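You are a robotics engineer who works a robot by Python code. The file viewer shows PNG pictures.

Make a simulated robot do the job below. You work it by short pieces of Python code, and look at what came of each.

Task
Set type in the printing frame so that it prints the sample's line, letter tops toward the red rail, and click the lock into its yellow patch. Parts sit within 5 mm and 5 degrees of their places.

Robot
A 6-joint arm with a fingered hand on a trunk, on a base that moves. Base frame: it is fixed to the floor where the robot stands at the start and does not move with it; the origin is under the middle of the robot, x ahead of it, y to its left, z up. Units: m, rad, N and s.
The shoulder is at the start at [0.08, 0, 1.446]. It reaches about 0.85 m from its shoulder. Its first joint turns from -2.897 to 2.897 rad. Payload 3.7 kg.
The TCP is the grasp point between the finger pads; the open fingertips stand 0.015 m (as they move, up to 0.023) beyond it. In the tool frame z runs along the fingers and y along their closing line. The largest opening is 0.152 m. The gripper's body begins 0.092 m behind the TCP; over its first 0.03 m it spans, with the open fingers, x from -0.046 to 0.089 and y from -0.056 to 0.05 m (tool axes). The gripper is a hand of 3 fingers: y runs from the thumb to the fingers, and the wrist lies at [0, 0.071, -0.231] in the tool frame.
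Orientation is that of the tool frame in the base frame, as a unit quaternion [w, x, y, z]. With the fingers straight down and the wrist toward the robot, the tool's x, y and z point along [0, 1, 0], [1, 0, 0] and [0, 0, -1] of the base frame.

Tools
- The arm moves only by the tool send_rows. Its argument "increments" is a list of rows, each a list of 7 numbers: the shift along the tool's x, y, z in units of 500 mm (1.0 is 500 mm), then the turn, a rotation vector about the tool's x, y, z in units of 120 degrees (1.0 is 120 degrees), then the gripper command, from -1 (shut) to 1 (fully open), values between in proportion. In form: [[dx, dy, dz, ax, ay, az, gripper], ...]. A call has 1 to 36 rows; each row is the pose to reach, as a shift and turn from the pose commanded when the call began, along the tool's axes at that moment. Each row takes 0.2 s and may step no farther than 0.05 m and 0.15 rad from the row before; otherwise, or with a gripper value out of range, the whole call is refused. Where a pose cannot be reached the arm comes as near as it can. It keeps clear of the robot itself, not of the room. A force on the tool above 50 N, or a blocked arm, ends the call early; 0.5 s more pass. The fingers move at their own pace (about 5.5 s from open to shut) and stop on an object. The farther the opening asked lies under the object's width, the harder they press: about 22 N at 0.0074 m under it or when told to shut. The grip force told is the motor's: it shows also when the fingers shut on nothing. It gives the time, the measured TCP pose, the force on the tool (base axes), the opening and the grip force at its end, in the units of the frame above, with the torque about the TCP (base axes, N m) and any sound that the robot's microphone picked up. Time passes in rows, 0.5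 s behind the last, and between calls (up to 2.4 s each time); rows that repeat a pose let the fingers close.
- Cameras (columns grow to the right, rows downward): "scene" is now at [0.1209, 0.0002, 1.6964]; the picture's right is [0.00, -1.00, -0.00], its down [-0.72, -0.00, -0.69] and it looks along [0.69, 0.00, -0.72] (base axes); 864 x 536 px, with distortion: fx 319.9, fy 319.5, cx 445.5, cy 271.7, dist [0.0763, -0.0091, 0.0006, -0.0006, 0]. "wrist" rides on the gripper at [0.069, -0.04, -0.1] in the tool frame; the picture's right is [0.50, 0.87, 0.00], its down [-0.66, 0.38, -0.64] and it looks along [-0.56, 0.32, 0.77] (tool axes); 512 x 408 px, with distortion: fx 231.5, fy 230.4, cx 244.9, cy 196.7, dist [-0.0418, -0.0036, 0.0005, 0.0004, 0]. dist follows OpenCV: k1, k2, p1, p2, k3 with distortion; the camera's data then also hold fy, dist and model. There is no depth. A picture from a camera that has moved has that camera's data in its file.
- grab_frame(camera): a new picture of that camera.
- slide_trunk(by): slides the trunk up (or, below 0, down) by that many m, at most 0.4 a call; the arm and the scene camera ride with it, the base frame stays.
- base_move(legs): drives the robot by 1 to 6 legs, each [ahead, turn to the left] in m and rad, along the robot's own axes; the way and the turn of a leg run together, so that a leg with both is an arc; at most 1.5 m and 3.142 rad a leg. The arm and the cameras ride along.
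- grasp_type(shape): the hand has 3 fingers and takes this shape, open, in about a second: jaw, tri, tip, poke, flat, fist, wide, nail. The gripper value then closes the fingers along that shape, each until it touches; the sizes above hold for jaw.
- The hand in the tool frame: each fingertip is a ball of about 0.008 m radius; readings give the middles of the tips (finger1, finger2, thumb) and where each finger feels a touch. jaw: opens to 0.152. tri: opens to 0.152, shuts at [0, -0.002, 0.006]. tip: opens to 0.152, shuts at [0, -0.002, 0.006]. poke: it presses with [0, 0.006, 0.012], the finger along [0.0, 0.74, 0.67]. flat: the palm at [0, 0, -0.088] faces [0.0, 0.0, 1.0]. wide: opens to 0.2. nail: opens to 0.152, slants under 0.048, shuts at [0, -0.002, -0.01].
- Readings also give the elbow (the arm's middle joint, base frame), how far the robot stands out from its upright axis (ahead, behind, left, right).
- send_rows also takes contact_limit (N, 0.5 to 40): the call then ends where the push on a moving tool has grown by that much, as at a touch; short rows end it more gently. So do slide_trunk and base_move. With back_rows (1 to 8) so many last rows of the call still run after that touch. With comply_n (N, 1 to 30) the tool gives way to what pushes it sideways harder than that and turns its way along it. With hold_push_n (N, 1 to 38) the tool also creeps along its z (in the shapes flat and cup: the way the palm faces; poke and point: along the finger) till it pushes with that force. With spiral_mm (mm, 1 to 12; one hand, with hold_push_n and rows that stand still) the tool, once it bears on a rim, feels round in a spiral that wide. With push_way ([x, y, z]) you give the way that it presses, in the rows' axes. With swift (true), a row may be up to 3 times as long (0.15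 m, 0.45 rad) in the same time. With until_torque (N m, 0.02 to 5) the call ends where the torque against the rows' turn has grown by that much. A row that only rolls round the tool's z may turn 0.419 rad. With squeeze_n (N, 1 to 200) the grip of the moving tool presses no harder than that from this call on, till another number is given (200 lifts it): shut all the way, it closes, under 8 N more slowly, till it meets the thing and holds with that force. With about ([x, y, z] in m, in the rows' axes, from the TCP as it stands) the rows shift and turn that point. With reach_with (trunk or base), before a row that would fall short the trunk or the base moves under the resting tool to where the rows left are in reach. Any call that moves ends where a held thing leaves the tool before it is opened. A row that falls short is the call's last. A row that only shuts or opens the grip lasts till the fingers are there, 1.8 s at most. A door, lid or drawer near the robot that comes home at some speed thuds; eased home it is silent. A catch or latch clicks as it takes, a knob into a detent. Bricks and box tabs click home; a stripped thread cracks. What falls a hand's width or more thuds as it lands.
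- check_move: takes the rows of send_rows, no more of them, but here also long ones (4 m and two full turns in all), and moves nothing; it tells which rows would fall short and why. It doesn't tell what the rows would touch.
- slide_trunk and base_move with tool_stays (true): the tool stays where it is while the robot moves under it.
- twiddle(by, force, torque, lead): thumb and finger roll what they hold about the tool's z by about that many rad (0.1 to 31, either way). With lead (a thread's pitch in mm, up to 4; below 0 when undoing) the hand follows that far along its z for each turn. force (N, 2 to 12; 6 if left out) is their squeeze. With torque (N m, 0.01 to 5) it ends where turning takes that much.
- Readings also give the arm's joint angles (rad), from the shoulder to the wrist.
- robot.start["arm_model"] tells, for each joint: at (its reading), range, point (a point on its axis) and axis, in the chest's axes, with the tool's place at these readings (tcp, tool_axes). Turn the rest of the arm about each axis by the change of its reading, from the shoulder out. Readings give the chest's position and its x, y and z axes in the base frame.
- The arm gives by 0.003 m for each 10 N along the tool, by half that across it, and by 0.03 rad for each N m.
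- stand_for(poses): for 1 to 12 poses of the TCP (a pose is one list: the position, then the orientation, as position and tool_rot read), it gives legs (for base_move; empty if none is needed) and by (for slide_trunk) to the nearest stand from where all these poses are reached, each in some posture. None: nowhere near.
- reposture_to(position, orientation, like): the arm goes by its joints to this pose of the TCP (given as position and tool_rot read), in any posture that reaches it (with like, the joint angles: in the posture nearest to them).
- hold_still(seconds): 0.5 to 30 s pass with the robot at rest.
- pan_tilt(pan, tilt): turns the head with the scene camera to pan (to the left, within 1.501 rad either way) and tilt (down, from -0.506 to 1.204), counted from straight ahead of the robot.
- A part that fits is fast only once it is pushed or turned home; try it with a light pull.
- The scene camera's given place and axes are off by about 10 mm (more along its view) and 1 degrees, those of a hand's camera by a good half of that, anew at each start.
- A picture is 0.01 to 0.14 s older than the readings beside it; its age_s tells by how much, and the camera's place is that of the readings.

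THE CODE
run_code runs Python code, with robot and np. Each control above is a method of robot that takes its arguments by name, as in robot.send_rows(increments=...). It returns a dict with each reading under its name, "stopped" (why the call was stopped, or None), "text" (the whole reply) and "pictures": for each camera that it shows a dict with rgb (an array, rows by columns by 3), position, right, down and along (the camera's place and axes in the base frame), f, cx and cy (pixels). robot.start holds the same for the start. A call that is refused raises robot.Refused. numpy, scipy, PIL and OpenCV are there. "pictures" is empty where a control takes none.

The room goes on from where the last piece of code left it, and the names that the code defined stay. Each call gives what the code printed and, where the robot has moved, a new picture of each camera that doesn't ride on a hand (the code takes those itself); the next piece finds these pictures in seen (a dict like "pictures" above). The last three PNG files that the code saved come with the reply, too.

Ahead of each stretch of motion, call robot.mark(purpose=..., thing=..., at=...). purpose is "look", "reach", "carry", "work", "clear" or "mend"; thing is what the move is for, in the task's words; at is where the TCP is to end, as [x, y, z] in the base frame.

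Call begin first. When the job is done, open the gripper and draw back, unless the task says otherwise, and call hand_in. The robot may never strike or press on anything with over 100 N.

Request:
begin()

```text
The code runs in /workdir/runs/start0.
t: 0.0
position: [0.4859, -0.3524, 1.0941]
tool_rot: [0.001, 0.707, 0.707, 0.0]
ft_force: [-0.6, 0.5, -0.1]
torque: [0.02, 0.02, 0.01]
gripper_width: 0.152
finger_force: 0.1
shape: jaw
fingertips: [[0.0728, 0.0416, 0.0059], [-0.0729, 0.0425, 0.0056], [-0.0004, -0.0838, 0.0062]]
joint angles: [0.637, 1.351, 0.0, 0.04, -0.424, -1.951, -0.682]
elbow: [0.3561, -0.2031, 1.4074]
trunk travel left (down, up): [-0.806, 0.034]
robot x, y, heading: [-0.0014, 0.0012, -0.001]
stands out: [0.618, 0.268, 0.304, 0.437]
chest position: [0.0002, -0.0003, 1.4465]
chest axes: [[1.0, 0.0, 0.0], [0.0, 1.0, 0.0001], [0.0, -0.0001, 1.0]]
head pan, tilt: [0.005, 0.806]
at 0 s; pictures: scene
```

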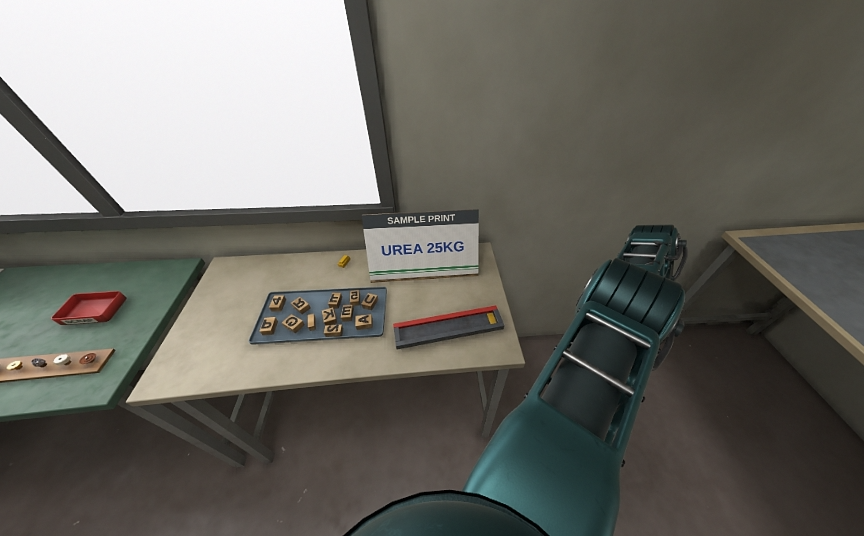

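```python
from PIL import Image
import cv2
print(robot.start.keys())
for k,v in robot.start.items():
    if k!='pictures': print(k, v)
p=robot.start['pictures']['scene']
print({k:v for k,v in p.items() if k!='rgb'})
im=Image.fromarray(p['rgb'])
im.crop((230,190,530,370)).resize((1500,900),Image.LANCZOS).save('a.png')
w=robot.grab_frame(camera='wrist')
print(w['text'])
pw=w['pictures']['wrist']
print({k:v for k,v in pw.items() if k!='rgb'})
Image.fromarray(pw['rgb']).save('w.png')
```

```text
dict_keys(['stopped', 'text', 't', 'position', 'tool_rot', 'ft_force', 'torque', 'gripper_width', 'finger_force', 'shape', 'fingertips', 'joint angles', 'elbow', 'trunk travel left (down, up)', 'robot x, y, heading', 'stands out', 'chest position', 'chest axes', 'head pan, tilt', 'pictures', 'arm_model'])
stopped None
text t: 0.0
position: [0.4859, -0.3524, 1.0941]
tool_rot: [0.001, 0.707, 0.707, 0.0]
ft_force: [-0.6, 0.5, -0.1]
torque: [0.02, 0.02, 0.01]
gripper_width: 0.152
finger_force: 0.1
shape: jaw
fingertips: [[0.0728, 0.0416, 0.0059], [-0.0729, 0.0425, 0.0056], [-0.0004, -0.0838, 0.0062]]
joint angles: [0.637, 1.351, 0.0, 0.04, -0.424, -1.951, -0.682]
elbow: [0.3561, -0.2031, 1.4074]
trunk travel left (down, up): [-0.806, 0.034]
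robot x, y, heading: [-0.0014, 0.0012, -0.001]
stands out: [0.618, 0.268, 0.304, 0.437]
chest position: [0.0002, -0.0003, 1.4465]
chest axes: [[1.0, 0.0, 0.0], [0.0, 1.0, 0.0001], [0.0, -0.0001, 1.0]]
head pan, tilt: [0.005, 0.806]
t 0.0
position [0.4859, -0.3524, 1.0941]
tool_rot [0.001, 0.707, 0.707, 0.0]
ft_force [-0.6, 0.5, -0.1]
torque [0.02, 0.02, 0.01]
gripper_width 0.152
finger_force 0.1
shape jaw
fingertips [[0.0728, 0.0416, 0.0059], [-0.0729, 0.0425, 0.0056], [-0.0004, -0.0838, 0.0062]]
joint angles [0.637, 1.351, 0.0, 0.04, -0.424, -1.951, -0.682]
elbow [0.3561, -0.2031, 1.4074]
trunk travel left (down, up) [-0.806, 0.034]
robot x, y, heading [-0.0014, 0.0012, -0.001]
stands out [0.618, 0.268, 0.304, 0.437]
chest position [0.0002, -0.0003, 1.4465]
chest axes [[1.0, 0.0, 0.0], [0.0, 1.0, 0.0001], [0.0, -0.0001, 1.0]]
head pan, tilt [0.005, 0.806]
arm_model {'at': [0.63705, 1.35123, 0.0, 0.03997, -0.42446, -1.9518, -0.68207], 'range': [[-2.86234, 2.86234], [-1.15192, 2.16421], [0.0, 0.0], [0.03491, 2.56563], [-2.86234, 2.86234], [-2.00713, 0.95993], [-3.00197, 3.00197]], 'point': [[0.0799, 0.0002, 0.0983], [0.0799, 0.0002, 0.0001], [0.1603, -0.0593, -0.0222], [0.3539, -0.2025, -0.04], [0.4151, -0.2478, -0.0894], [0.5558, -0.3519, -0.1212], [0.5108, -0.3519, -0.1748]], 'axis': [[0.0, -0.0001, -1.0], [-0.5948, -0.8039, 0.0001], [0.0, 0.0, 0.0], [-0.5948, -0.8039, 0.0001], [0.7909, -0.5853, -0.1785], [-0.483, -0.7762, 0.4053], [-0.6429, 0.0, -0.766]], 'slides': [False, False, False, False, False, False, False], 'tcp': [0.4851, -0.352, -0.3518], 'tool_axes': [[0.0001, 1.0, 0.0], [1.0, -0.0001, -0.0001], [-0.0001, 0.0, -1.0]]}
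{'position': array([1.2090e-01, 2.0000e-04, 1.6964e+00]), 'right': array([ 4.6e-03, -1.0e+00, -1.0e-04]), 'down': array([-0.7216, -0.0032, -0.6923]), 'along': array([ 0.6923,  0.0032, -0.7216]), 'f': 319.9, 'cx': 445.5, 'cy': 271.7, 'fy': 319.5, 'dist': array([ 0.0763, -0.0091,  0.0006, -0.0006,  0.    ]), 'model': 'radial', 'age_s': 0.027}
taken
{'position': array([ 0.4452, -0.2828,  1.1932]), 'right': array([ 8.656e-01,  5.007e-01, -7.000e-04]), 'down': array([ 0.3837, -0.6625,  0.6434]), 'along': array([ 0.3216, -0.5571, -0.7656]), 'f': 231.5, 'cx': 244.9, 'cy': 196.7, 'fy': 230.4, 'dist': array([-0.0418, -0.0036,  0.0005,  0.0004,  0.    ]), 'model': 'radial', 'age_s': 0.018}
at 0 s; pictures: a.png, w.png
```

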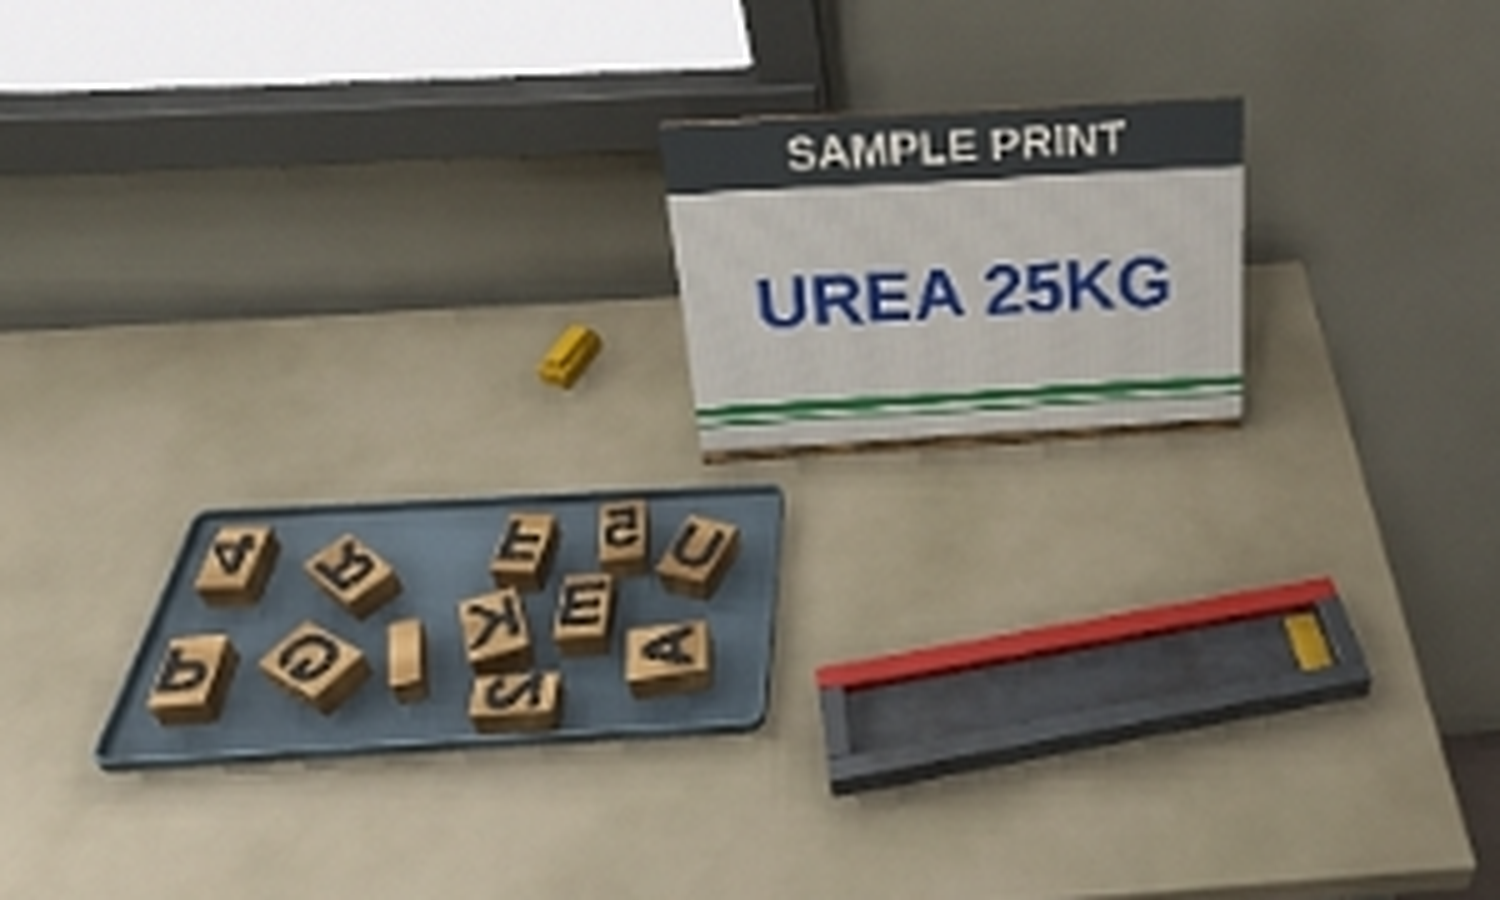

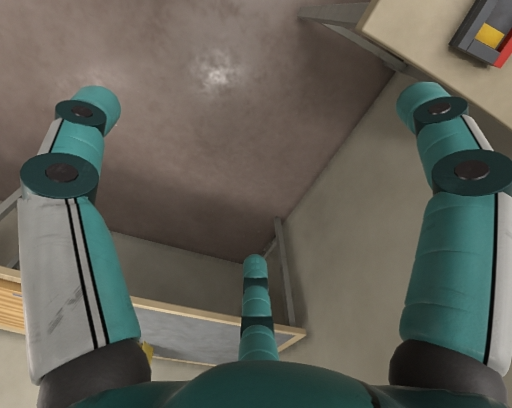

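```python
from scipy.spatial.transform import Rotation as Rot
def Kof(p): return np.array([[p['f'],0,p['cx']],[0,p['fy'],p['cy']],[0,0,1.]])
def Rof(p):
    M=np.stack([p['right'],p['down'],p['along']],1).astype(float)
    U,S,Vt=np.linalg.svd(M); return U@Vt
def ray(p,uv):
    n=cv2.undistortPointsIter(np.array([[uv]],float),Kof(p),np.array(p['dist'],float),None,None,(3,100,1e-9))[0,0]
    d=Rof(p)@np.array([n[0],n[1],1.]); return np.array(p['position'],float), d/np.linalg.norm(d)
def onz(p,uv,z):
    o,d=ray(p,uv); return o+d*(z-o[2])/d[2]
def proj(p,X):
    X=np.atleast_2d(np.array(X,float)); c=(X-p['position'])@Rof(p)
    uv,_=cv2.projectPoints(c,np.zeros(3),np.zeros(3),Kof(p),np.array(p['dist'],float)); return uv[:,0]
def tri(obs):
    A=np.zeros((3,3));b=np.zeros(3);rs=[]
    for p,uv in obs:
        o,d=ray(p,uv);M=np.eye(3)-np.outer(d,d);A+=M;b+=M@o;rs.append((o,d,M))
    X=np.linalg.solve(A,b); return X,[np.linalg.norm(M@(X-o)) for o,d,M in rs]
def crop(p,box,s,name,grid=None):
    from PIL import ImageDraw
    im=Image.fromarray(p['rgb']).crop(box).resize(((box[2]-box[0])*s,(box[3]-box[1])*s),Image.BICUBIC)
    if grid:
        d=ImageDraw.Draw(im)
        for u in range((box[0]//grid+1)*grid,box[2],grid):
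            x=(u-box[0]+.5)*s; d.line([(x,0),(x,8)],fill=(255,255,0)); d.text((x+2,8),str(u),fill=(255,255,0))
            for v in range((box[1]//grid+1)*grid,box[3],grid):
                y=(v-box[1]+.5)*s; d.ellipse([x-1,y-1,x+1,y+1],fill=(0,255,255))
        for v in range((box[1]//grid+1)*grid,box[3],grid):
            y=(v-box[1]+.5)*s; d.text((2,y-5),str(v),fill=(255,255,0))
    im.save(name)
S0=p; W0=pw
crop(S0,(450,285,540,380),10,'a.png',10)
crop(W0,(340,0,512,110),8,'b.png',10)
```

```text
at 0 s; pictures: a.png, b.png
```

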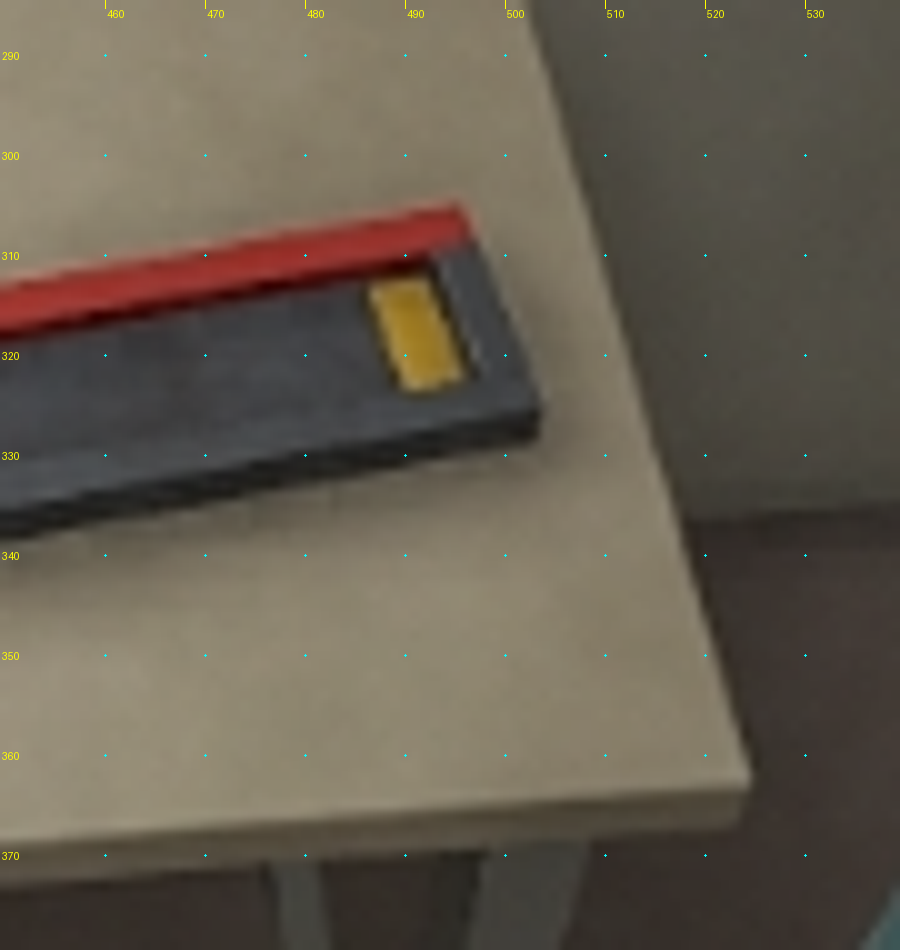

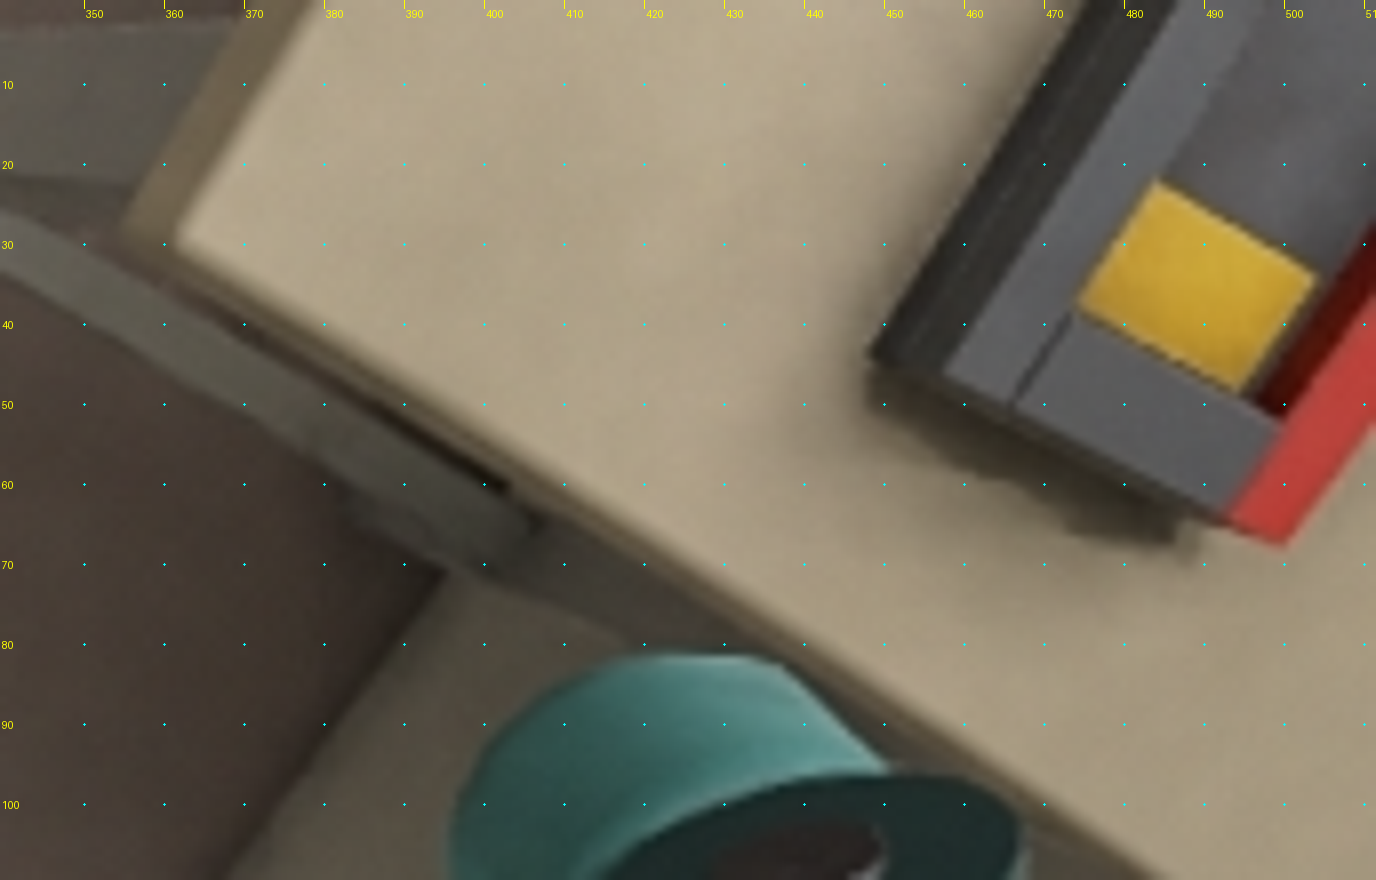

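```python
print(tri([(S0,(524.7,362.8)),(W0,(361.5,29.5))]))
print(tri([(S0,(495.5,304.6)),(W0,(500,67.8))]))
print(tri([(S0,(503.8,325)),(W0,(457.3,46))]))
print(tri([(S0,(486.3,313)),(W0,(504,34.3))]))
for z in (0.85,0.9):
  for n,uv in dict(tblNR=(524.7,362.8),tblNL=(126,402),tblFL=(213,258),tblFR=(491,242),lock=(344,261),frameNL=(396,346),frameFL=(393.5,323.5),frameFR=(495.5,304.6),frameNR=(503.8,325),trayNL=(250,343),trayFL=(269,293),trayFR=(386,288),trayNR=(383,335),signL=(371,282),signR=(478,275)).items():
    print(z,n,onz(S0,uv,z).round(3))
```

```text
(array([ 0.57967563, -0.22582736,  0.84134411]), [np.float64(0.0018144040990211924), np.float64(0.0018144040990211185)])
(array([ 0.75995773, -0.15763546,  0.87369121]), [np.float64(0.0026628765886158854), np.float64(0.0026628765886158915)])
(array([ 0.68608999, -0.17617931,  0.87006763]), [np.float64(0.0009241291161882004), np.float64(0.0009241291161880534)])
(array([ 0.73560253, -0.12731972,  0.86133029]), [np.float64(0.0024803353301760395), np.float64(0.0024803353301760377)])
0.85 tblNR [ 0.573 -0.224  0.85 ]
0.85 tblNL [0.476 0.804 0.85 ]
0.85 tblFL [1.    0.861 0.85 ]
0.85 tblFR [ 1.099 -0.178  0.85 ]
0.85 lock [0.987 0.386 0.85 ]
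0.85 frameNL [0.625 0.15  0.85 ]
0.85 frameFL [0.705 0.167 0.85 ]
0.85 frameFR [ 0.782 -0.163  0.85 ]
0.85 frameNR [ 0.701 -0.181  0.85 ]
0.85 trayNL [0.639 0.579 0.85 ]
0.85 trayFL [0.831 0.599 0.85 ]
0.85 trayFR [0.853 0.211 0.85 ]
0.85 trayNR [0.663 0.194 0.85 ]
0.85 signL [0.881 0.268 0.85 ]
0.85 signR [ 0.917 -0.114  0.85 ]
0.9 tblNR [ 0.546 -0.211  0.9  ]
0.9 tblNL [0.455 0.756 0.9  ]
0.9 tblFL [0.948 0.81  0.9  ]
0.9 tblFR [ 1.042 -0.168  0.9  ]
0.9 lock [0.936 0.363 0.9  ]
0.9 frameNL [0.595 0.141 0.9  ]
0.9 frameFL [0.671 0.157 0.9  ]
0.9 frameFR [ 0.743 -0.154  0.9  ]
0.9 frameNR [ 0.667 -0.17   0.9  ]
0.9 trayNL [0.608 0.545 0.9  ]
0.9 trayFL [0.789 0.564 0.9  ]
0.9 trayFR [0.81  0.199 0.9  ]
0.9 trayNR [0.631 0.183 0.9  ]
0.9 signL [0.836 0.252 0.9  ]
0.9 signR [ 0.87  -0.107  0.9  ]
at 0 s; pictures: none, as the robot has not moved
```

```python
from PIL import ImageDraw
def topview(p,z,xr,yr,res,name=None,grid=0.02,polys=None):
    # picture: up = +x, left = +y
    xs=np.arange(xr[1],xr[0],-res); ys=np.arange(yr[1],yr[0],-res)
    X,Y=np.meshgrid(xs,ys,indexing='ij')
    P=np.stack([X.ravel(),Y.ravel(),np.full(X.size,z)],1)
    c=(P-p['position'])@Rof(p); a=c[:,0]/c[:,2]; b=c[:,1]/c[:,2]; r2=a*a+b*b
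    k1,k2,p1,p2,k3=p['dist']; f=1+k1*r2+k2*r2*r2
    u=p['f']*(a*f+2*p1*a*b+p2*(r2+2*a*a))+p['cx']; v=p['fy']*(b*f+p1*(r2+2*b*b)+2*p2*a*b)+p['cy']
    bad=(c[:,2]<=0)|(r2>4); u[bad]=-10; v[bad]=-10
    out=cv2.remap(p['rgb'],u.reshape(X.shape).astype('f4'),v.reshape(X.shape).astype('f4'),cv2.INTER_CUBIC)
    if name:
        im=Image.fromarray(out); d=ImageDraw.Draw(im)
        if grid:
            for x in np.arange(np.ceil(xr[0]/grid)*grid,xr[1],grid):
                r=(xr[1]-x)/res; d.text((2,r-5),'%.2f'%x,fill=(255,255,0))
                for y in np.arange(np.ceil(yr[0]/grid)*grid,yr[1],grid):
                    cc=(yr[1]-y)/res; d.ellipse([cc-1,r-1,cc+1,r+1],fill=(0,255,255))
            for y in np.arange(np.ceil(yr[0]/grid)*grid,yr[1],grid):
                d.text(((yr[1]-y)/res-10,2),'%.2f'%y,fill=(255,255,0))
        for pl in (polys or []):
            q=[((yr[1]-a[1])/res,(xr[1]-a[0])/res) for a in pl]; d.line(q+[q[0]],fill=(0,255,0))
        im.save(name)
    return out
topview(S0,0.873,(0.60,0.86),(0.17,0.61),0.0003,'a.png')
topview(S0,0.868,(0.58,0.80),(-0.21,0.19),0.0003,'b.png')
AM=robot.start['arm_model']
Q0=np.array(AM['at']);PT=np.array(AM['point']);AX=np.array(AM['axis']);RG=np.array(AM['range'])
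def fk(q):
    R=np.eye(3);t=np.zeros(3);pts=[]
    for i in range(7):
        pts.append(R@PT[i]+t)
        if i==2: continue
        Ri=Rot.from_rotvec(AX[i]/np.linalg.norm(AX[i])*(q[i]-Q0[i])).as_matrix()
        t=R@(PT[i]-Ri@PT[i])+t; R=R@Ri
    return R@np.array(AM['tcp'])+t, R@np.array(AM['tool_axes']).T, np.array(pts)
print(fk(Q0)); print(fk(np.array([0,1.0,0,1.0,0,-1.0,0])))
def Rdown(psi):
    # psi: heading of tool y in the base frame
    y=np.array([np.cos(psi),np.sin(psi),0]);z=np.array([0,0,-1.]);return np.stack([np.cross(y,z),y,z],1)
def quat(R):
    q=Rot.from_matrix(R).as_quat(); return [q[3],q[0],q[1],q[2]]
def Rq(q): return Rot.from_quat([q[1],q[2],q[3],q[0]]).as_matrix()
for poses in ([[0.99,0.39,0.86]+quat(Rdown(np.pi))],[[0.99,0.39,0.86]+quat(Rdown(0))],[[0.99,0.39,0.86]+quat(Rdown(np.pi/2)),[0.73,-0.14,0.87]+quat(Rdown(np.pi/2))]):
    try: print(robot.stand_for(poses=poses)['text'])
    except Exception as e: print(e)
```

```text
(array([ 0.4851, -0.352 , -0.3518]), array([[ 1.e-04,  1.e+00, -1.e-04],
       [ 1.e+00, -1.e-04,  0.e+00],
       [ 0.e+00, -1.e-04, -1.e+00]]), array([[ 7.990e-02,  2.000e-04,  9.830e-02],
       [ 7.990e-02,  2.000e-04,  1.000e-04],
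       [ 1.603e-01, -5.930e-02, -2.220e-02],
       [ 3.539e-01, -2.025e-01, -4.000e-02],
       [ 4.151e-01, -2.478e-01, -8.940e-02],
       [ 5.558e-01, -3.519e-01, -1.212e-01],
       [ 5.108e-01, -3.519e-01, -1.748e-01]]))
(array([ 8.76309911e-01,  1.38950213e-04, -1.18576889e-01]), array([[ 7.44656897e-06, -1.27206055e-01,  9.91876318e-01],
       [ 1.00000000e+00,  8.47313812e-05,  3.34906366e-06],
       [-8.44703428e-05,  9.91876319e-01,  1.27206055e-01]]), array([[ 7.99000000e-02,  2.00000000e-04,  9.83000000e-02],
       [ 7.98941588e-02,  1.98073846e-04,  1.00000193e-04],
       [ 1.66134210e-01,  1.87761625e-04, -5.52566026e-02],
       [ 3.86108350e-01,  2.23166034e-04, -1.54832787e-01],
       [ 4.76821111e-01,  2.17983839e-04, -1.51818653e-01],
       [ 6.38584413e-01,  2.57890586e-04, -7.78107315e-02],
       [ 6.97478313e-01,  2.43101745e-04, -1.15619042e-01]]))
legs: [[0.0, 0.321], [0.4743, 0.0], [0.0, -0.321]]
by: -0.2
legs: None
by: None
legs: [[0.0, 0.62], [0.6452, 0.0], [0.0, -0.62]]
by: -0.1
at 0 s; pictures: scene, a.png, b.png
```

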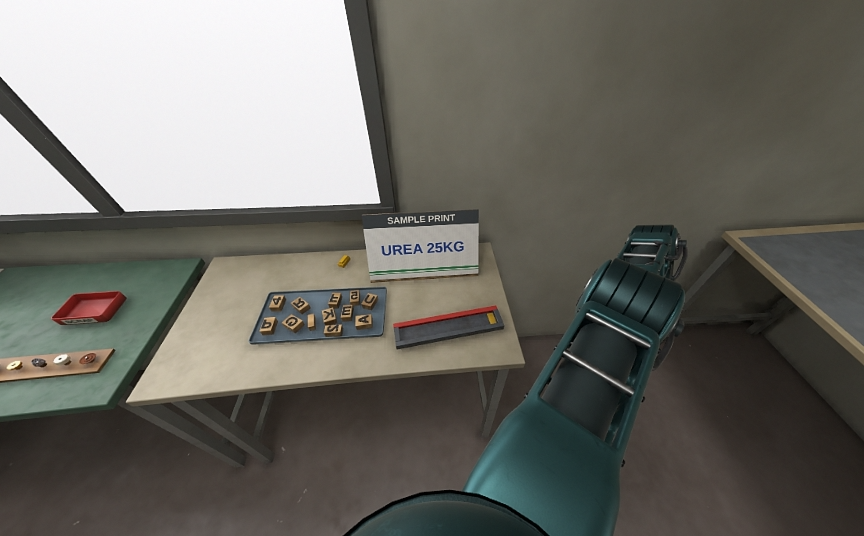

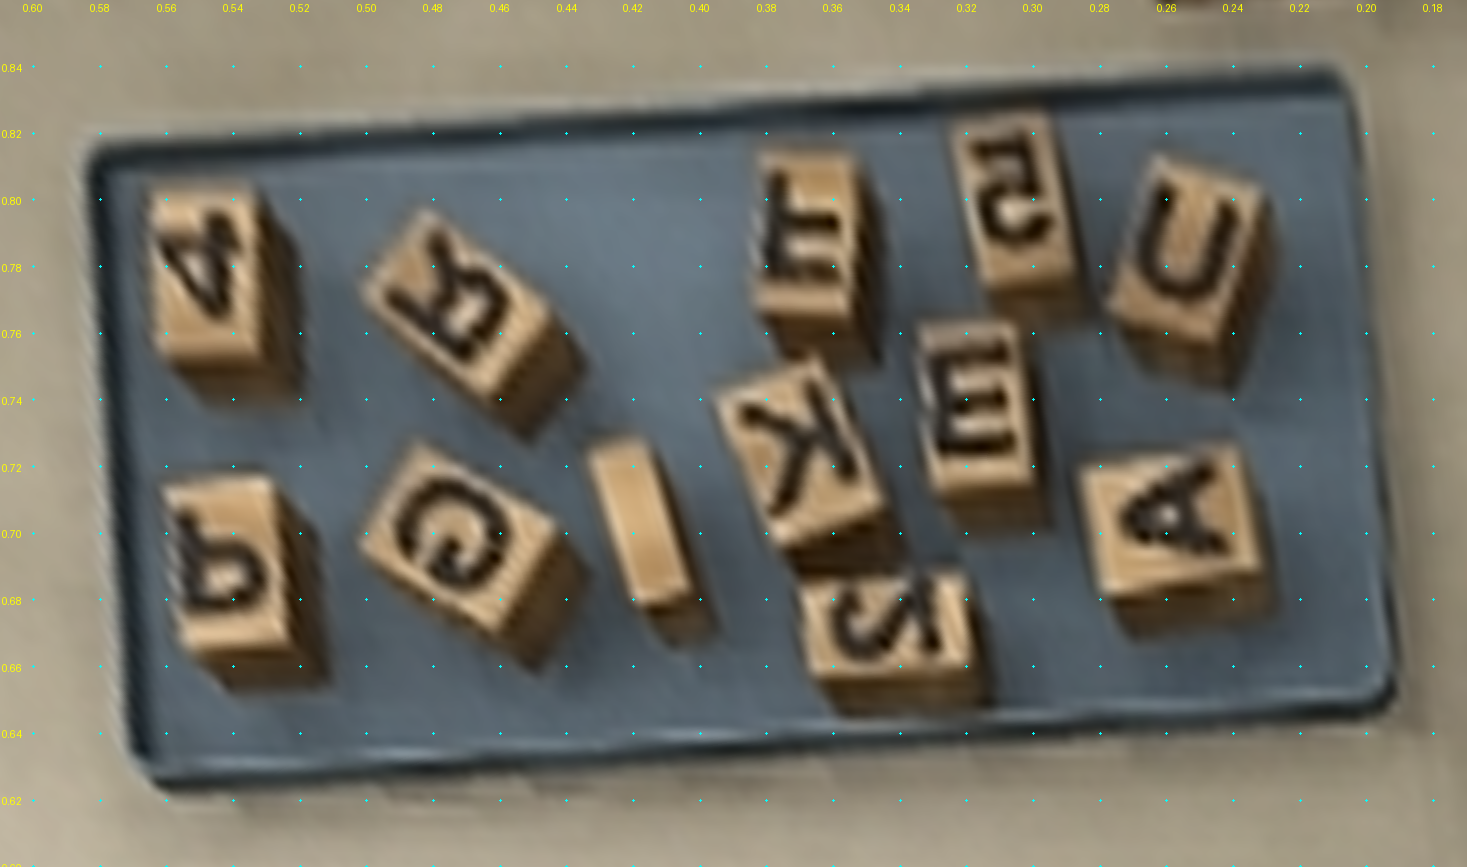

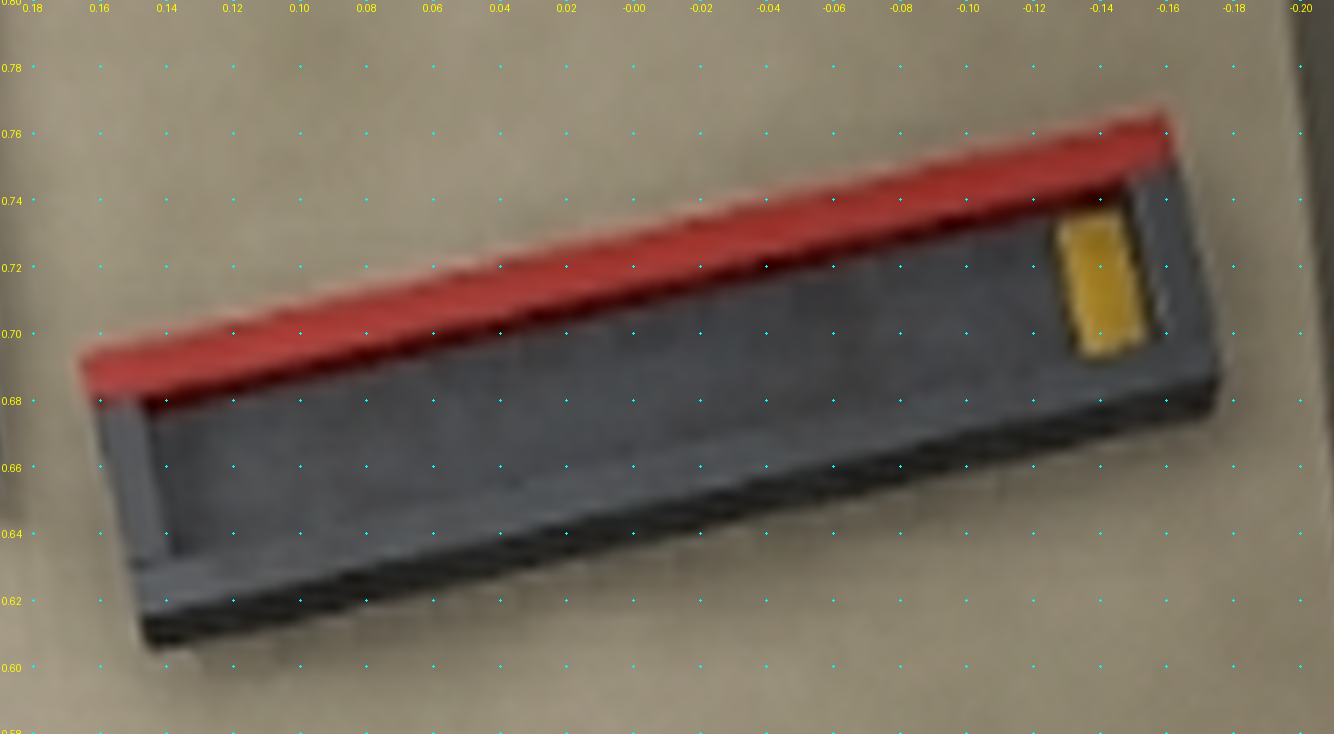

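```python
from scipy.optimize import least_squares
from scipy.spatial.transform import Slerp
D=np.pi/180
IDX=[0,1,3,4,5,6]
def ik(P,R,q0,base=(0,0,0),zc=1.4465):
    Rb=Rot.from_euler('z',base[2]).as_matrix(); Pl=Rb.T@(np.array(P)-[base[0],base[1],zc]); Rl=Rb.T@R
    def f(x):
        q=np.zeros(7);q[IDX]=x;p,r,_=fk(q)
        return np.r_[p-Pl,0.3*Rot.from_matrix(r@Rl.T).as_rotvec()]
    x0=np.clip(np.array(q0)[IDX],RG[IDX,0]+1e-3,RG[IDX,1]-1e-3)
    s=least_squares(f,x0,bounds=(RG[IDX,0],RG[IDX,1]),max_nfev=40)
    q=np.zeros(7);q[IDX]=s.x
    el=Rb@fk(q)[2][3]+[base[0],base[1],zc]
    return q,np.linalg.norm(s.fun),el
np.set_printoptions(suppress=True,precision=4,linewidth=160)
pts=dict(R=(0.77,0.47),G=(0.70,0.47),five=(0.80,0.305),A=(0.70,0.26),fL=(0.66,0.125),fR=(0.72,-0.14),lock=(0.98,0.38))
for base,zc in (((0.32,0.17,0.09),1.37),((0.36,0.17,0.09),1.37)):
  print(base,zc)
  for n,(x,y) in pts.items():
    az=np.arctan2(y-base[1],x-base[0]-0.08); out=[]
    for sg in (-1,1):
        q=np.array([-az,0.6,0,0.8,0,-0.8,0]); last=None
        for dv in range(0,181,10):
            q,e,el=ik([x,y,0.875],Rdown(az+np.pi+sg*dv*D),q,base,zc)
            if dv==0: q00=q;el0=el
            if e>1e-3: break
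            last=round(az/D+180+sg*dv)
        out.append(last)
    print(n,out,q00.round(2),el0.round(2))
```

```text
(0.32, 0.17, 0.09) 1.37
R [None, None] [-0.64  0.32  0.    1.56 -0.11 -1.18 -3.  ] [0.5  0.27 1.06]
G [None, None] [-0.76  0.17  0.    1.78 -0.12 -1.24 -3.  ] [0.46 0.25 1.04]
five [None, None] [-0.3   0.17  0.    1.78 -0.12 -1.24 -3.  ] [0.48 0.21 1.04]
A [None, None] [-0.29 -0.15  0.    2.14 -0.13 -1.29 -3.  ] [0.39 0.17 1.03]
fL [None, None] [ 0.16 -0.29  0.    2.26 -0.13 -1.27 -3.  ] [0.34 0.18 1.03]
fR [None, None] [ 0.8   0.26  0.    1.65 -0.11 -1.21 -3.  ] [0.49 0.1  1.05]
lock [None, None] [-0.27  1.1   0.    0.03 -0.13 -0.43 -3.  ] [0.7  0.29 1.25]
(0.36, 0.17, 0.09) 1.37
R [None, None] [-0.71  0.23  0.    1.69 -0.12 -1.22 -3.  ] [0.52 0.26 1.05]
G [None, None] [-0.84  0.09  0.    1.88 -0.12 -1.27 -3.  ] [0.48 0.23 1.03]
five [None, None] [-0.34  0.06  0.    1.92 -0.12 -1.27 -3.  ] [0.49 0.2  1.03]
A [None, None] [-0.35 -0.26  0.    2.24 -0.13 -1.28 -3.  ] [0.39 0.15 1.03]
fL [None, None] [ 0.18 -0.41  0.    2.35 -0.13 -1.24 -3.  ] [0.34 0.19 1.04]
fR [None, None] [ 0.86  0.18  0.    1.76 -0.12 -1.24 -3.  ] [0.51 0.11 1.04]
lock [None, None] [-0.3   1.09  0.    0.03 -0.13 -0.47 -3.  ] [0.73 0.3  1.24]
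at 0 s; pictures: none, as the robot has not moved
```

```python
def sectors(x,y,z,base,zc):
    az=np.arctan2(y-base[1]-0.08*np.sin(base[2]),x-base[0]-0.08*np.cos(base[2])); out=[]
    for sg in (1,-1):
        qs,e,el=ik([x,y,z],Rdown(az+sg*100*D),np.array([-az+base[2],0.4,0,1.2,-sg*0.7,-1.5,-sg*1.6]),base,zc)
        if e>1e-3:
            qs,e,el=ik([x,y,z],Rdown(az+sg*140*D),qs,base,zc); st=140
        else: st=100
        if e>1e-3: out.append(None); continue
        lim=[]
        for dr in (-1,1):
            q=qs.copy(); last=st
            for dv in range(st,181 if dr>0 else -1,5*dr):
                q,e,_=ik([x,y,z],Rdown(az+sg*dv*D),q,base,zc)
                if e>1e-3: break
                last=dv
            lim.append(round(az/D+sg*last))
        out.append(lim)
    return round(az/D),out
for base,zc in (((0.30,0.17,0.09),1.4465),((0.30,0.17,0.09),1.36),((0.36,0.17,0.09),1.4465),((0.36,0.17,0.09),1.36),((0.40,0.17,0.09),1.4465)):
  print(base,zc)
  for n,(x,y) in pts.items(): print('  ',n,sectors(x,y,0.875,base,zc))
```

```text
(0.3, 0.17, 0.09) 1.4465
   R (37, [[122, 207], [-48, -138]])
   G (42, [[52, 212], [32, -128]])
   five (17, [[47, 187], [-13, -153]])
   A (14, [[84, 184], [-56, -156]])
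   fL (-11, [[64, 164], [-86, -186]])
   fR (-43, [[22, 127], [-108, -213]])
   lock (19, [None, None])
(0.3, 0.17, 0.09) 1.36
   R (37, [[67, 207], [7, -133]])
   G (42, [[122, 212], [-38, -128]])
   five (17, [[92, 187], [-58, -153]])
   A (14, [[109, 184], [-81, -156]])
   fL (-11, [[89, 159], [-111, -181]])
   fR (-43, [[27, 127], [-113, -213]])
   lock (19, [None, None])
(0.36, 0.17, 0.09) 1.4465
   R (42, [[72, 212], [7, -128]])
   G (48, [[103, 218], [-7, -122]])
   five (20, [[75, 190], [-35, -150]])
   A (18, [[93, 193], [-57, -157]])
   fL (-13, [[67, 162], [-93, -188]])
   fR (-49, [[-49, 121], [-49, -219]])
   lock (21, [None, None])
(0.36, 0.17, 0.09) 1.36
   R (42, [[117, 212], [-33, -128]])
   G (48, [[133, 218], [-37, -122]])
   five (20, [[110, 190], [-70, -150]])
   A (18, [[118, 188], [-82, -152]])
   fL (-13, [[92, 157], [-118, -183]])
   fR (-49, [[31, 121], [-129, -219]])
   lock (21, [None, None])
(0.4, 0.17, 0.09) 1.4465
   R (45, [[80, 215], [10, -125]])
   G (53, [[113, 223], [-7, -117]])
   five (22, [[87, 192], [-43, -148]])
   A (21, [[96, 196], [-59, -154]])
   fL (-16, [[64, 159], [-96, -191]])
   fR (-53, [[-3, 117], [-103, -223]])
   lock (22, [None, None])
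at 0 s; pictures: none, as the robot has not moved
```

```python
ST=dict(robot.start)
def cur(): return np.array(ST['position'],float),Rq(ST['tool_rot'])
def row(P,R,g,P0=None,R0=None):
    if P0 is None: P0,R0=cur()
    return list(R0.T@(np.array(P)-P0)/0.5)+list(Rot.from_matrix(R0.T@R).as_rotvec()/(120*D))+[float(g)]
for x,y in ((0.30,-0.05),(0.34,-0.05),(0.38,-0.05),(0.42,-0.05),(0.34,0.1),(0.38,0.1)):
    rows=[row([0.42,-0.3,1.05],Rdown(90*D),1),row([x,y,0.95],Rdown(115*D),1),row([x,y,0.875],Rdown(115*D),1)]
    print(x,y,robot.check_move(increments=rows)['text'])
```

```text
0.3 -0.05 would fall short: row 1, 2, 3 (row 1: joint 3 at its end (1 is at the shoulder); short by 0.095 m and 1.553 rad; another posture of the arm reaches the last pose; with reach_with the robot looks for a place from which the rows are in reach)
fingertips at the last pose, as now bent (base frame): [[0.215, -0.042, 0.87], [0.347, 0.02, 0.87], [0.334, -0.125, 0.87]]
0.34 -0.05 would fall short: row 1, 2, 3 (row 1: joint 3 at its end (1 is at the shoulder); short by 0.095 m and 1.553 rad; another posture of the arm reaches the last pose; with reach_with the robot looks for a place from which the rows are in reach)
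fingertips at the last pose, as now bent (base frame): [[0.255, -0.042, 0.87], [0.387, 0.02, 0.87], [0.374, -0.125, 0.869]]
0.38 -0.05 would fall short: row 1, 2, 3 (row 1: joint 3 at its end (1 is at the shoulder); short by 0.095 m and 1.553 rad; another posture of the arm reaches the last pose; with reach_with the robot looks for a place from which the rows are in reach)
fingertips at the last pose, as now bent (base frame): [[0.295, -0.042, 0.87], [0.427, 0.02, 0.87], [0.414, -0.125, 0.869]]
0.42 -0.05 would fall short: row 1, 2, 3 (row 1: joint 3 at its end (1 is at the shoulder); short by 0.095 m and 1.553 rad; another posture of the arm reaches the last pose; with reach_with the robot looks for a place from which the rows are in reach)
fingertips at the last pose, as now bent (base frame): [[0.335, -0.042, 0.87], [0.467, 0.02, 0.87], [0.454, -0.125, 0.869]]
0.34 0.1 would fall short: row 1, 2, 3 (row 1: joint 3 at its end (1 is at the shoulder); short by 0.095 m and 1.553 rad; another posture of the arm reaches the last pose; with reach_with the robot looks for a place from which the rows are in reach)
fingertips at the last pose, as now bent (base frame): [[0.255, 0.108, 0.87], [0.387, 0.17, 0.87], [0.374, 0.025, 0.87]]
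0.38 0.1 would fall short: row 1, 2, 3 (row 1: joint 3 at its end (1 is at the shoulder); short by 0.095 m and 1.553 rad; another posture of the arm reaches the last pose; with reach_with the robot looks for a place from which the rows are in reach)
fingertips at the last pose, as now bent (base frame): [[0.295, 0.108, 0.87], [0.427, 0.17, 0.87], [0.414, 0.025, 0.87]]
at 0 s; pictures: scene
```

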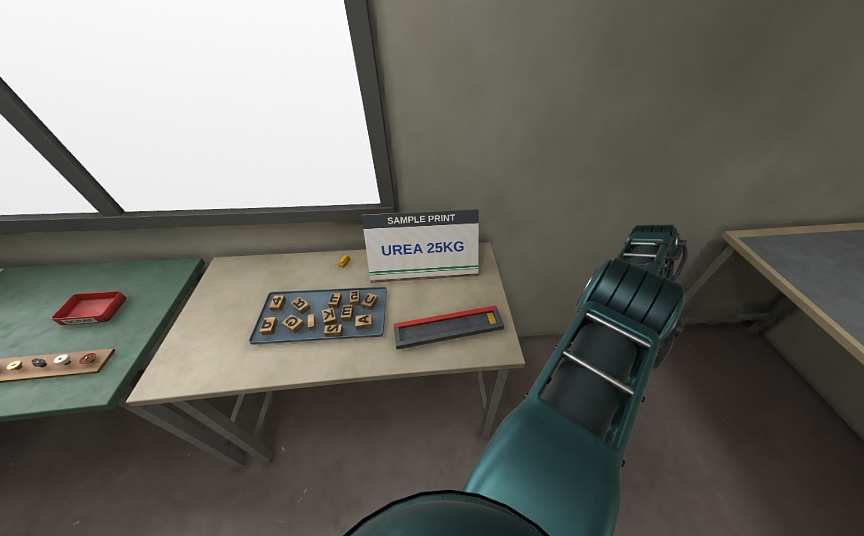

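```python
S0b=seen['scene']
im=np.clip(((S0['rgb'].astype(float)+S0b['rgb'])/2/255)**0.6*255,0,255).astype('u1')
crop(dict(rgb=im),(100,330,560,536),3,'a.png',20)
for uv in ((243,464),(270,460),(486,433),(520,337),(690,323)): print(uv,onz(S0,uv,0))
for P in ([0.33,-0.38,0.99],[0.36,-0.40,0.99],[0.2,-0.50,0.99]):
  for ps in (75,100):
    print(P,ps,ik(P,Rdown(ps*D),np.array([0.8,0.4,0,1.2,-0.7,-1.5,-1.6])))
```

```text
(243, 464) [0.5398 0.9165 0.    ]
(270, 460) [0.5519 0.8036 0.    ]
(486, 433) [ 0.656  -0.1953  0.    ]
(520, 337) [ 1.1972 -0.4499  0.    ]
(690, 323) [ 1.3177 -1.5006  0.    ]
[0.33, -0.38, 0.99] 75 (array([ 0.8605,  0.3801,  0.    ,  1.6238, -0.5597, -1.5637, -2.2938]), np.float64(7.090765501895822e-10), array([ 0.1838, -0.1205,  1.1426]))
[0.33, -0.38, 0.99] 100 (array([ 0.9176,  0.3234,  0.    ,  1.7144, -0.3047, -1.4058, -2.7116]), np.float64(1.3259988265712654e-09), array([ 0.1661, -0.1124,  1.1341]))
[0.36, -0.4, 0.99] 75 (array([ 0.8387,  0.4817,  0.    ,  1.4526, -0.5698, -1.5156, -2.2396]), np.float64(5.0398515688625156e-11), array([ 0.2064, -0.1406,  1.1603]))
[0.36, -0.4, 0.99] 100 (array([ 0.8902,  0.4202,  0.    ,  1.5575, -0.3244, -1.3562, -2.6686]), np.float64(1.8698031868460856e-10), array([ 0.1877, -0.1329,  1.1492]))
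[0.2, -0.5, 0.99] 75 (array([ 1.261 ,  0.5038,  0.    ,  1.4139, -0.367 , -1.3205, -2.5888]), np.float64(5.540331699588231e-08), array([ 0.1395, -0.186 ,  1.1646]))
[0.2, -0.5, 0.99] 100 (array([ 1.2981,  0.4746,  0.    ,  1.4589, -0.1016, -1.2389, -3.002 ]), np.float64(0.01580689287804283), array([ 0.1304, -0.1801,  1.159 ]))
at 0 s; pictures: a.png
```

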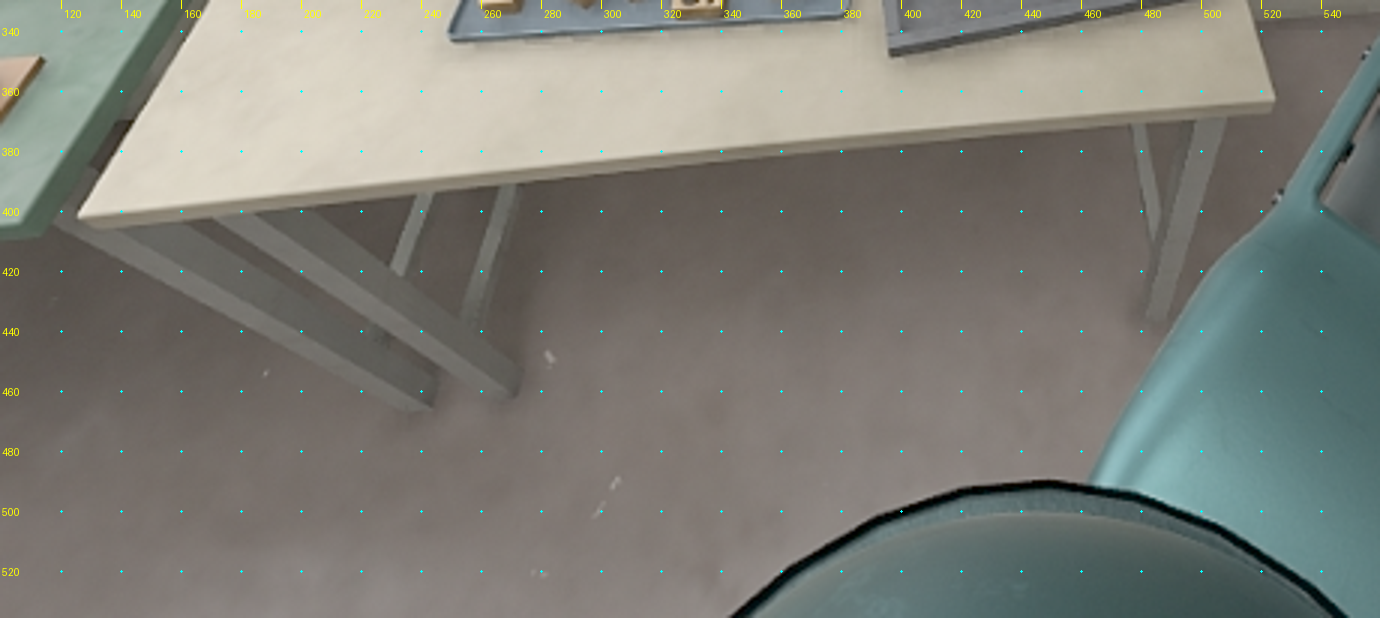

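```python
def show(r,keys=('t','position','tool_rot','ft_force','gripper_width','finger_force','fingertips','joint angles','stopped')):
    print({k:r.get(k) for k in keys})
def upd(r):
    ST.update({k:v for k,v in r.items() if k!='pictures'}); return r
def arcs(legs):
    x=y=h=0
    for s,t in legs:
        if abs(t)<1e-6: x+=s*np.cos(h);y+=s*np.sin(h)
        else: x+=s/t*(np.sin(h+t)-np.sin(h)); y+=-s/t*(np.cos(h+t)-np.cos(h))
        h+=t
    return np.array([x,y,h])
s=least_squares(lambda v:arcs([[v[0],v[1]],[v[0],v[2]]])-[0.31,0.18,0.09],[0.2,0.9,-0.8]).x
print(s)
P=[0.35,-0.39,0.99];R=Rdown(95*D)
q,e,el=ik(P,R,np.array([0.8,0.4,0,1.2,-0.7,-1.5,-1.6]))
robot.mark(purpose='reach',thing='type on the tray',at=[0.694,-0.177,0.99])
r=upd(robot.reposture_to(position=P,orientation=[float(a) for a in quat(R)],like=[float(a) for a in q]));print(r['text'])
W1=robot.grab_frame(camera='wrist')['pictures']['wrist'];Image.fromarray(W1['rgb']).save('w1.png')
if not r['stopped']:
    r=upd(robot.base_move(legs=[[float(s[0]),float(s[1])],[float(s[0]),float(s[2])]]));print(r['text'])
    W2=robot.grab_frame(camera='wrist')['pictures']['wrist'];crop(W2,(0,0,512,408),2,'w2.png')
```

```text
[ 0.1864  1.007  -0.917 ]
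t: 3.1
position: [0.3498, -0.3916, 0.9898]
tool_rot: [0.003, -0.045, 0.999, 0.001]
ft_force: [-1.0, -1.1, -0.2]
torque: [0.02, -0.03, 0.03]
gripper_width: 0.152
finger_force: 0.1
shape: jaw
fingertips: [[0.0728, 0.0416, 0.0059], [-0.0729, 0.0425, 0.0056], [-0.0004, -0.0838, 0.0062]]
joint angles: [0.885, 0.389, 0.0, 1.613, -0.37, -1.405, -2.595]
elbow: [0.1826, -0.1229, 1.1452]
trunk travel left (down, up): [-0.806, 0.034]
robot x, y, heading: [-0.0014, 0.0012, -0.001]
stands out: [0.431, 0.268, 0.304, 0.485]
chest position: [0.0, -0.0003, 1.4463]
chest axes: [[1.0, 0.0, 0.0001], [0.0, 1.0, 0.0001], [-0.0001, -0.0001, 1.0]]
head pan, tilt: [0.005, 0.806]
t: 8.6
position: [0.6985, -0.1713, 0.9913]
tool_rot: [0.001, -0.093, 0.996, 0.001]
ft_force: [0.0, 0.1, -1.0]
torque: [-0.01, -0.03, 0.02]
gripper_width: 0.152
finger_force: 0.0
shape: jaw
fingertips: [[0.0728, 0.0416, 0.0059], [-0.0729, 0.0425, 0.0056], [-0.0004, -0.0838, 0.0062]]
joint angles: [0.883, 0.389, 0.0, 1.611, -0.374, -1.41, -2.594]
elbow: [0.5073, 0.074, 1.1434]
trunk travel left (down, up): [-0.806, 0.034]
robot x, y, heading: [0.3098, 0.182, 0.096]
stands out: [0.431, 0.268, 0.304, 0.484]
chest position: [0.3109, 0.1808, 1.4458]
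chest axes: [[0.9951, 0.0992, 0.0006], [-0.0992, 0.9951, 0.0], [-0.0006, -0.0001, 1.0]]
head pan, tilt: [0.005, 0.806]
at 9 s; pictures: scene, w1.png, w2.png
```

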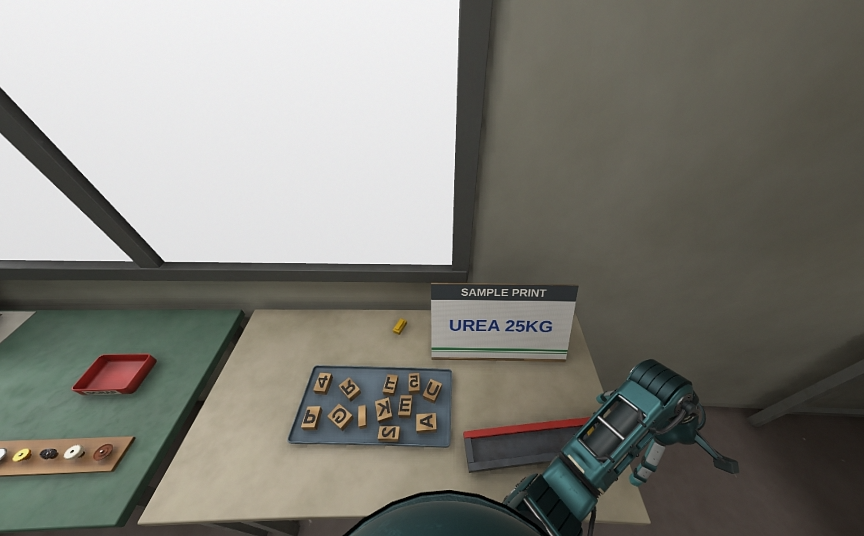

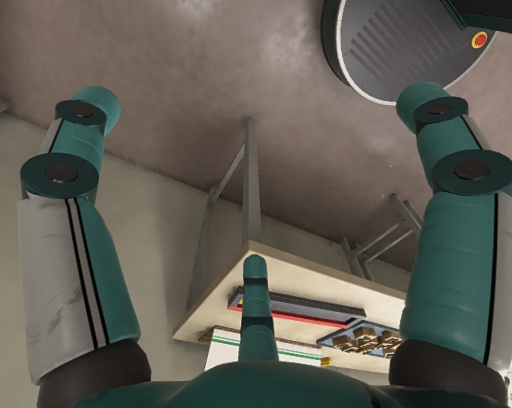

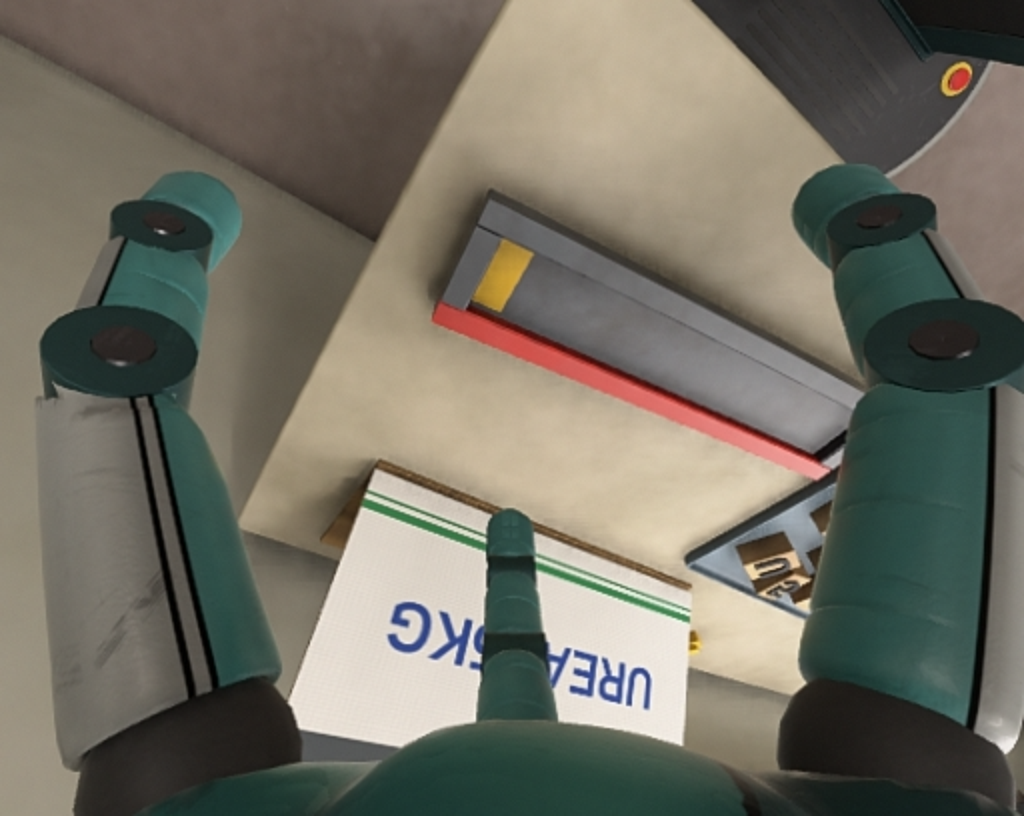

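```python
def grab(cam='wrist',n=1):
    ps=[robot.grab_frame(camera=cam)['pictures'][cam] for _ in range(n)]
    p=dict(ps[-1]); p['rgb']=np.mean([a['rgb'] for a in ps],0).round().astype('u1')
    p['tcp'],p['R']=cur(); p['tips']=np.array(ST['fingertips']); return p
S1=grab('scene',4); W2=grab('wrist',3)
topview(S1,0.873,(0.60,0.86),(0.17,0.61),0.0003,'a.png')
crop(S1,(380,305,440,365),14,'b.png',10)
crop(W2,(200,80,440,320),5,'c.png',10)
```

```text
at 9 s; pictures: a.png, b.png, c.png
```

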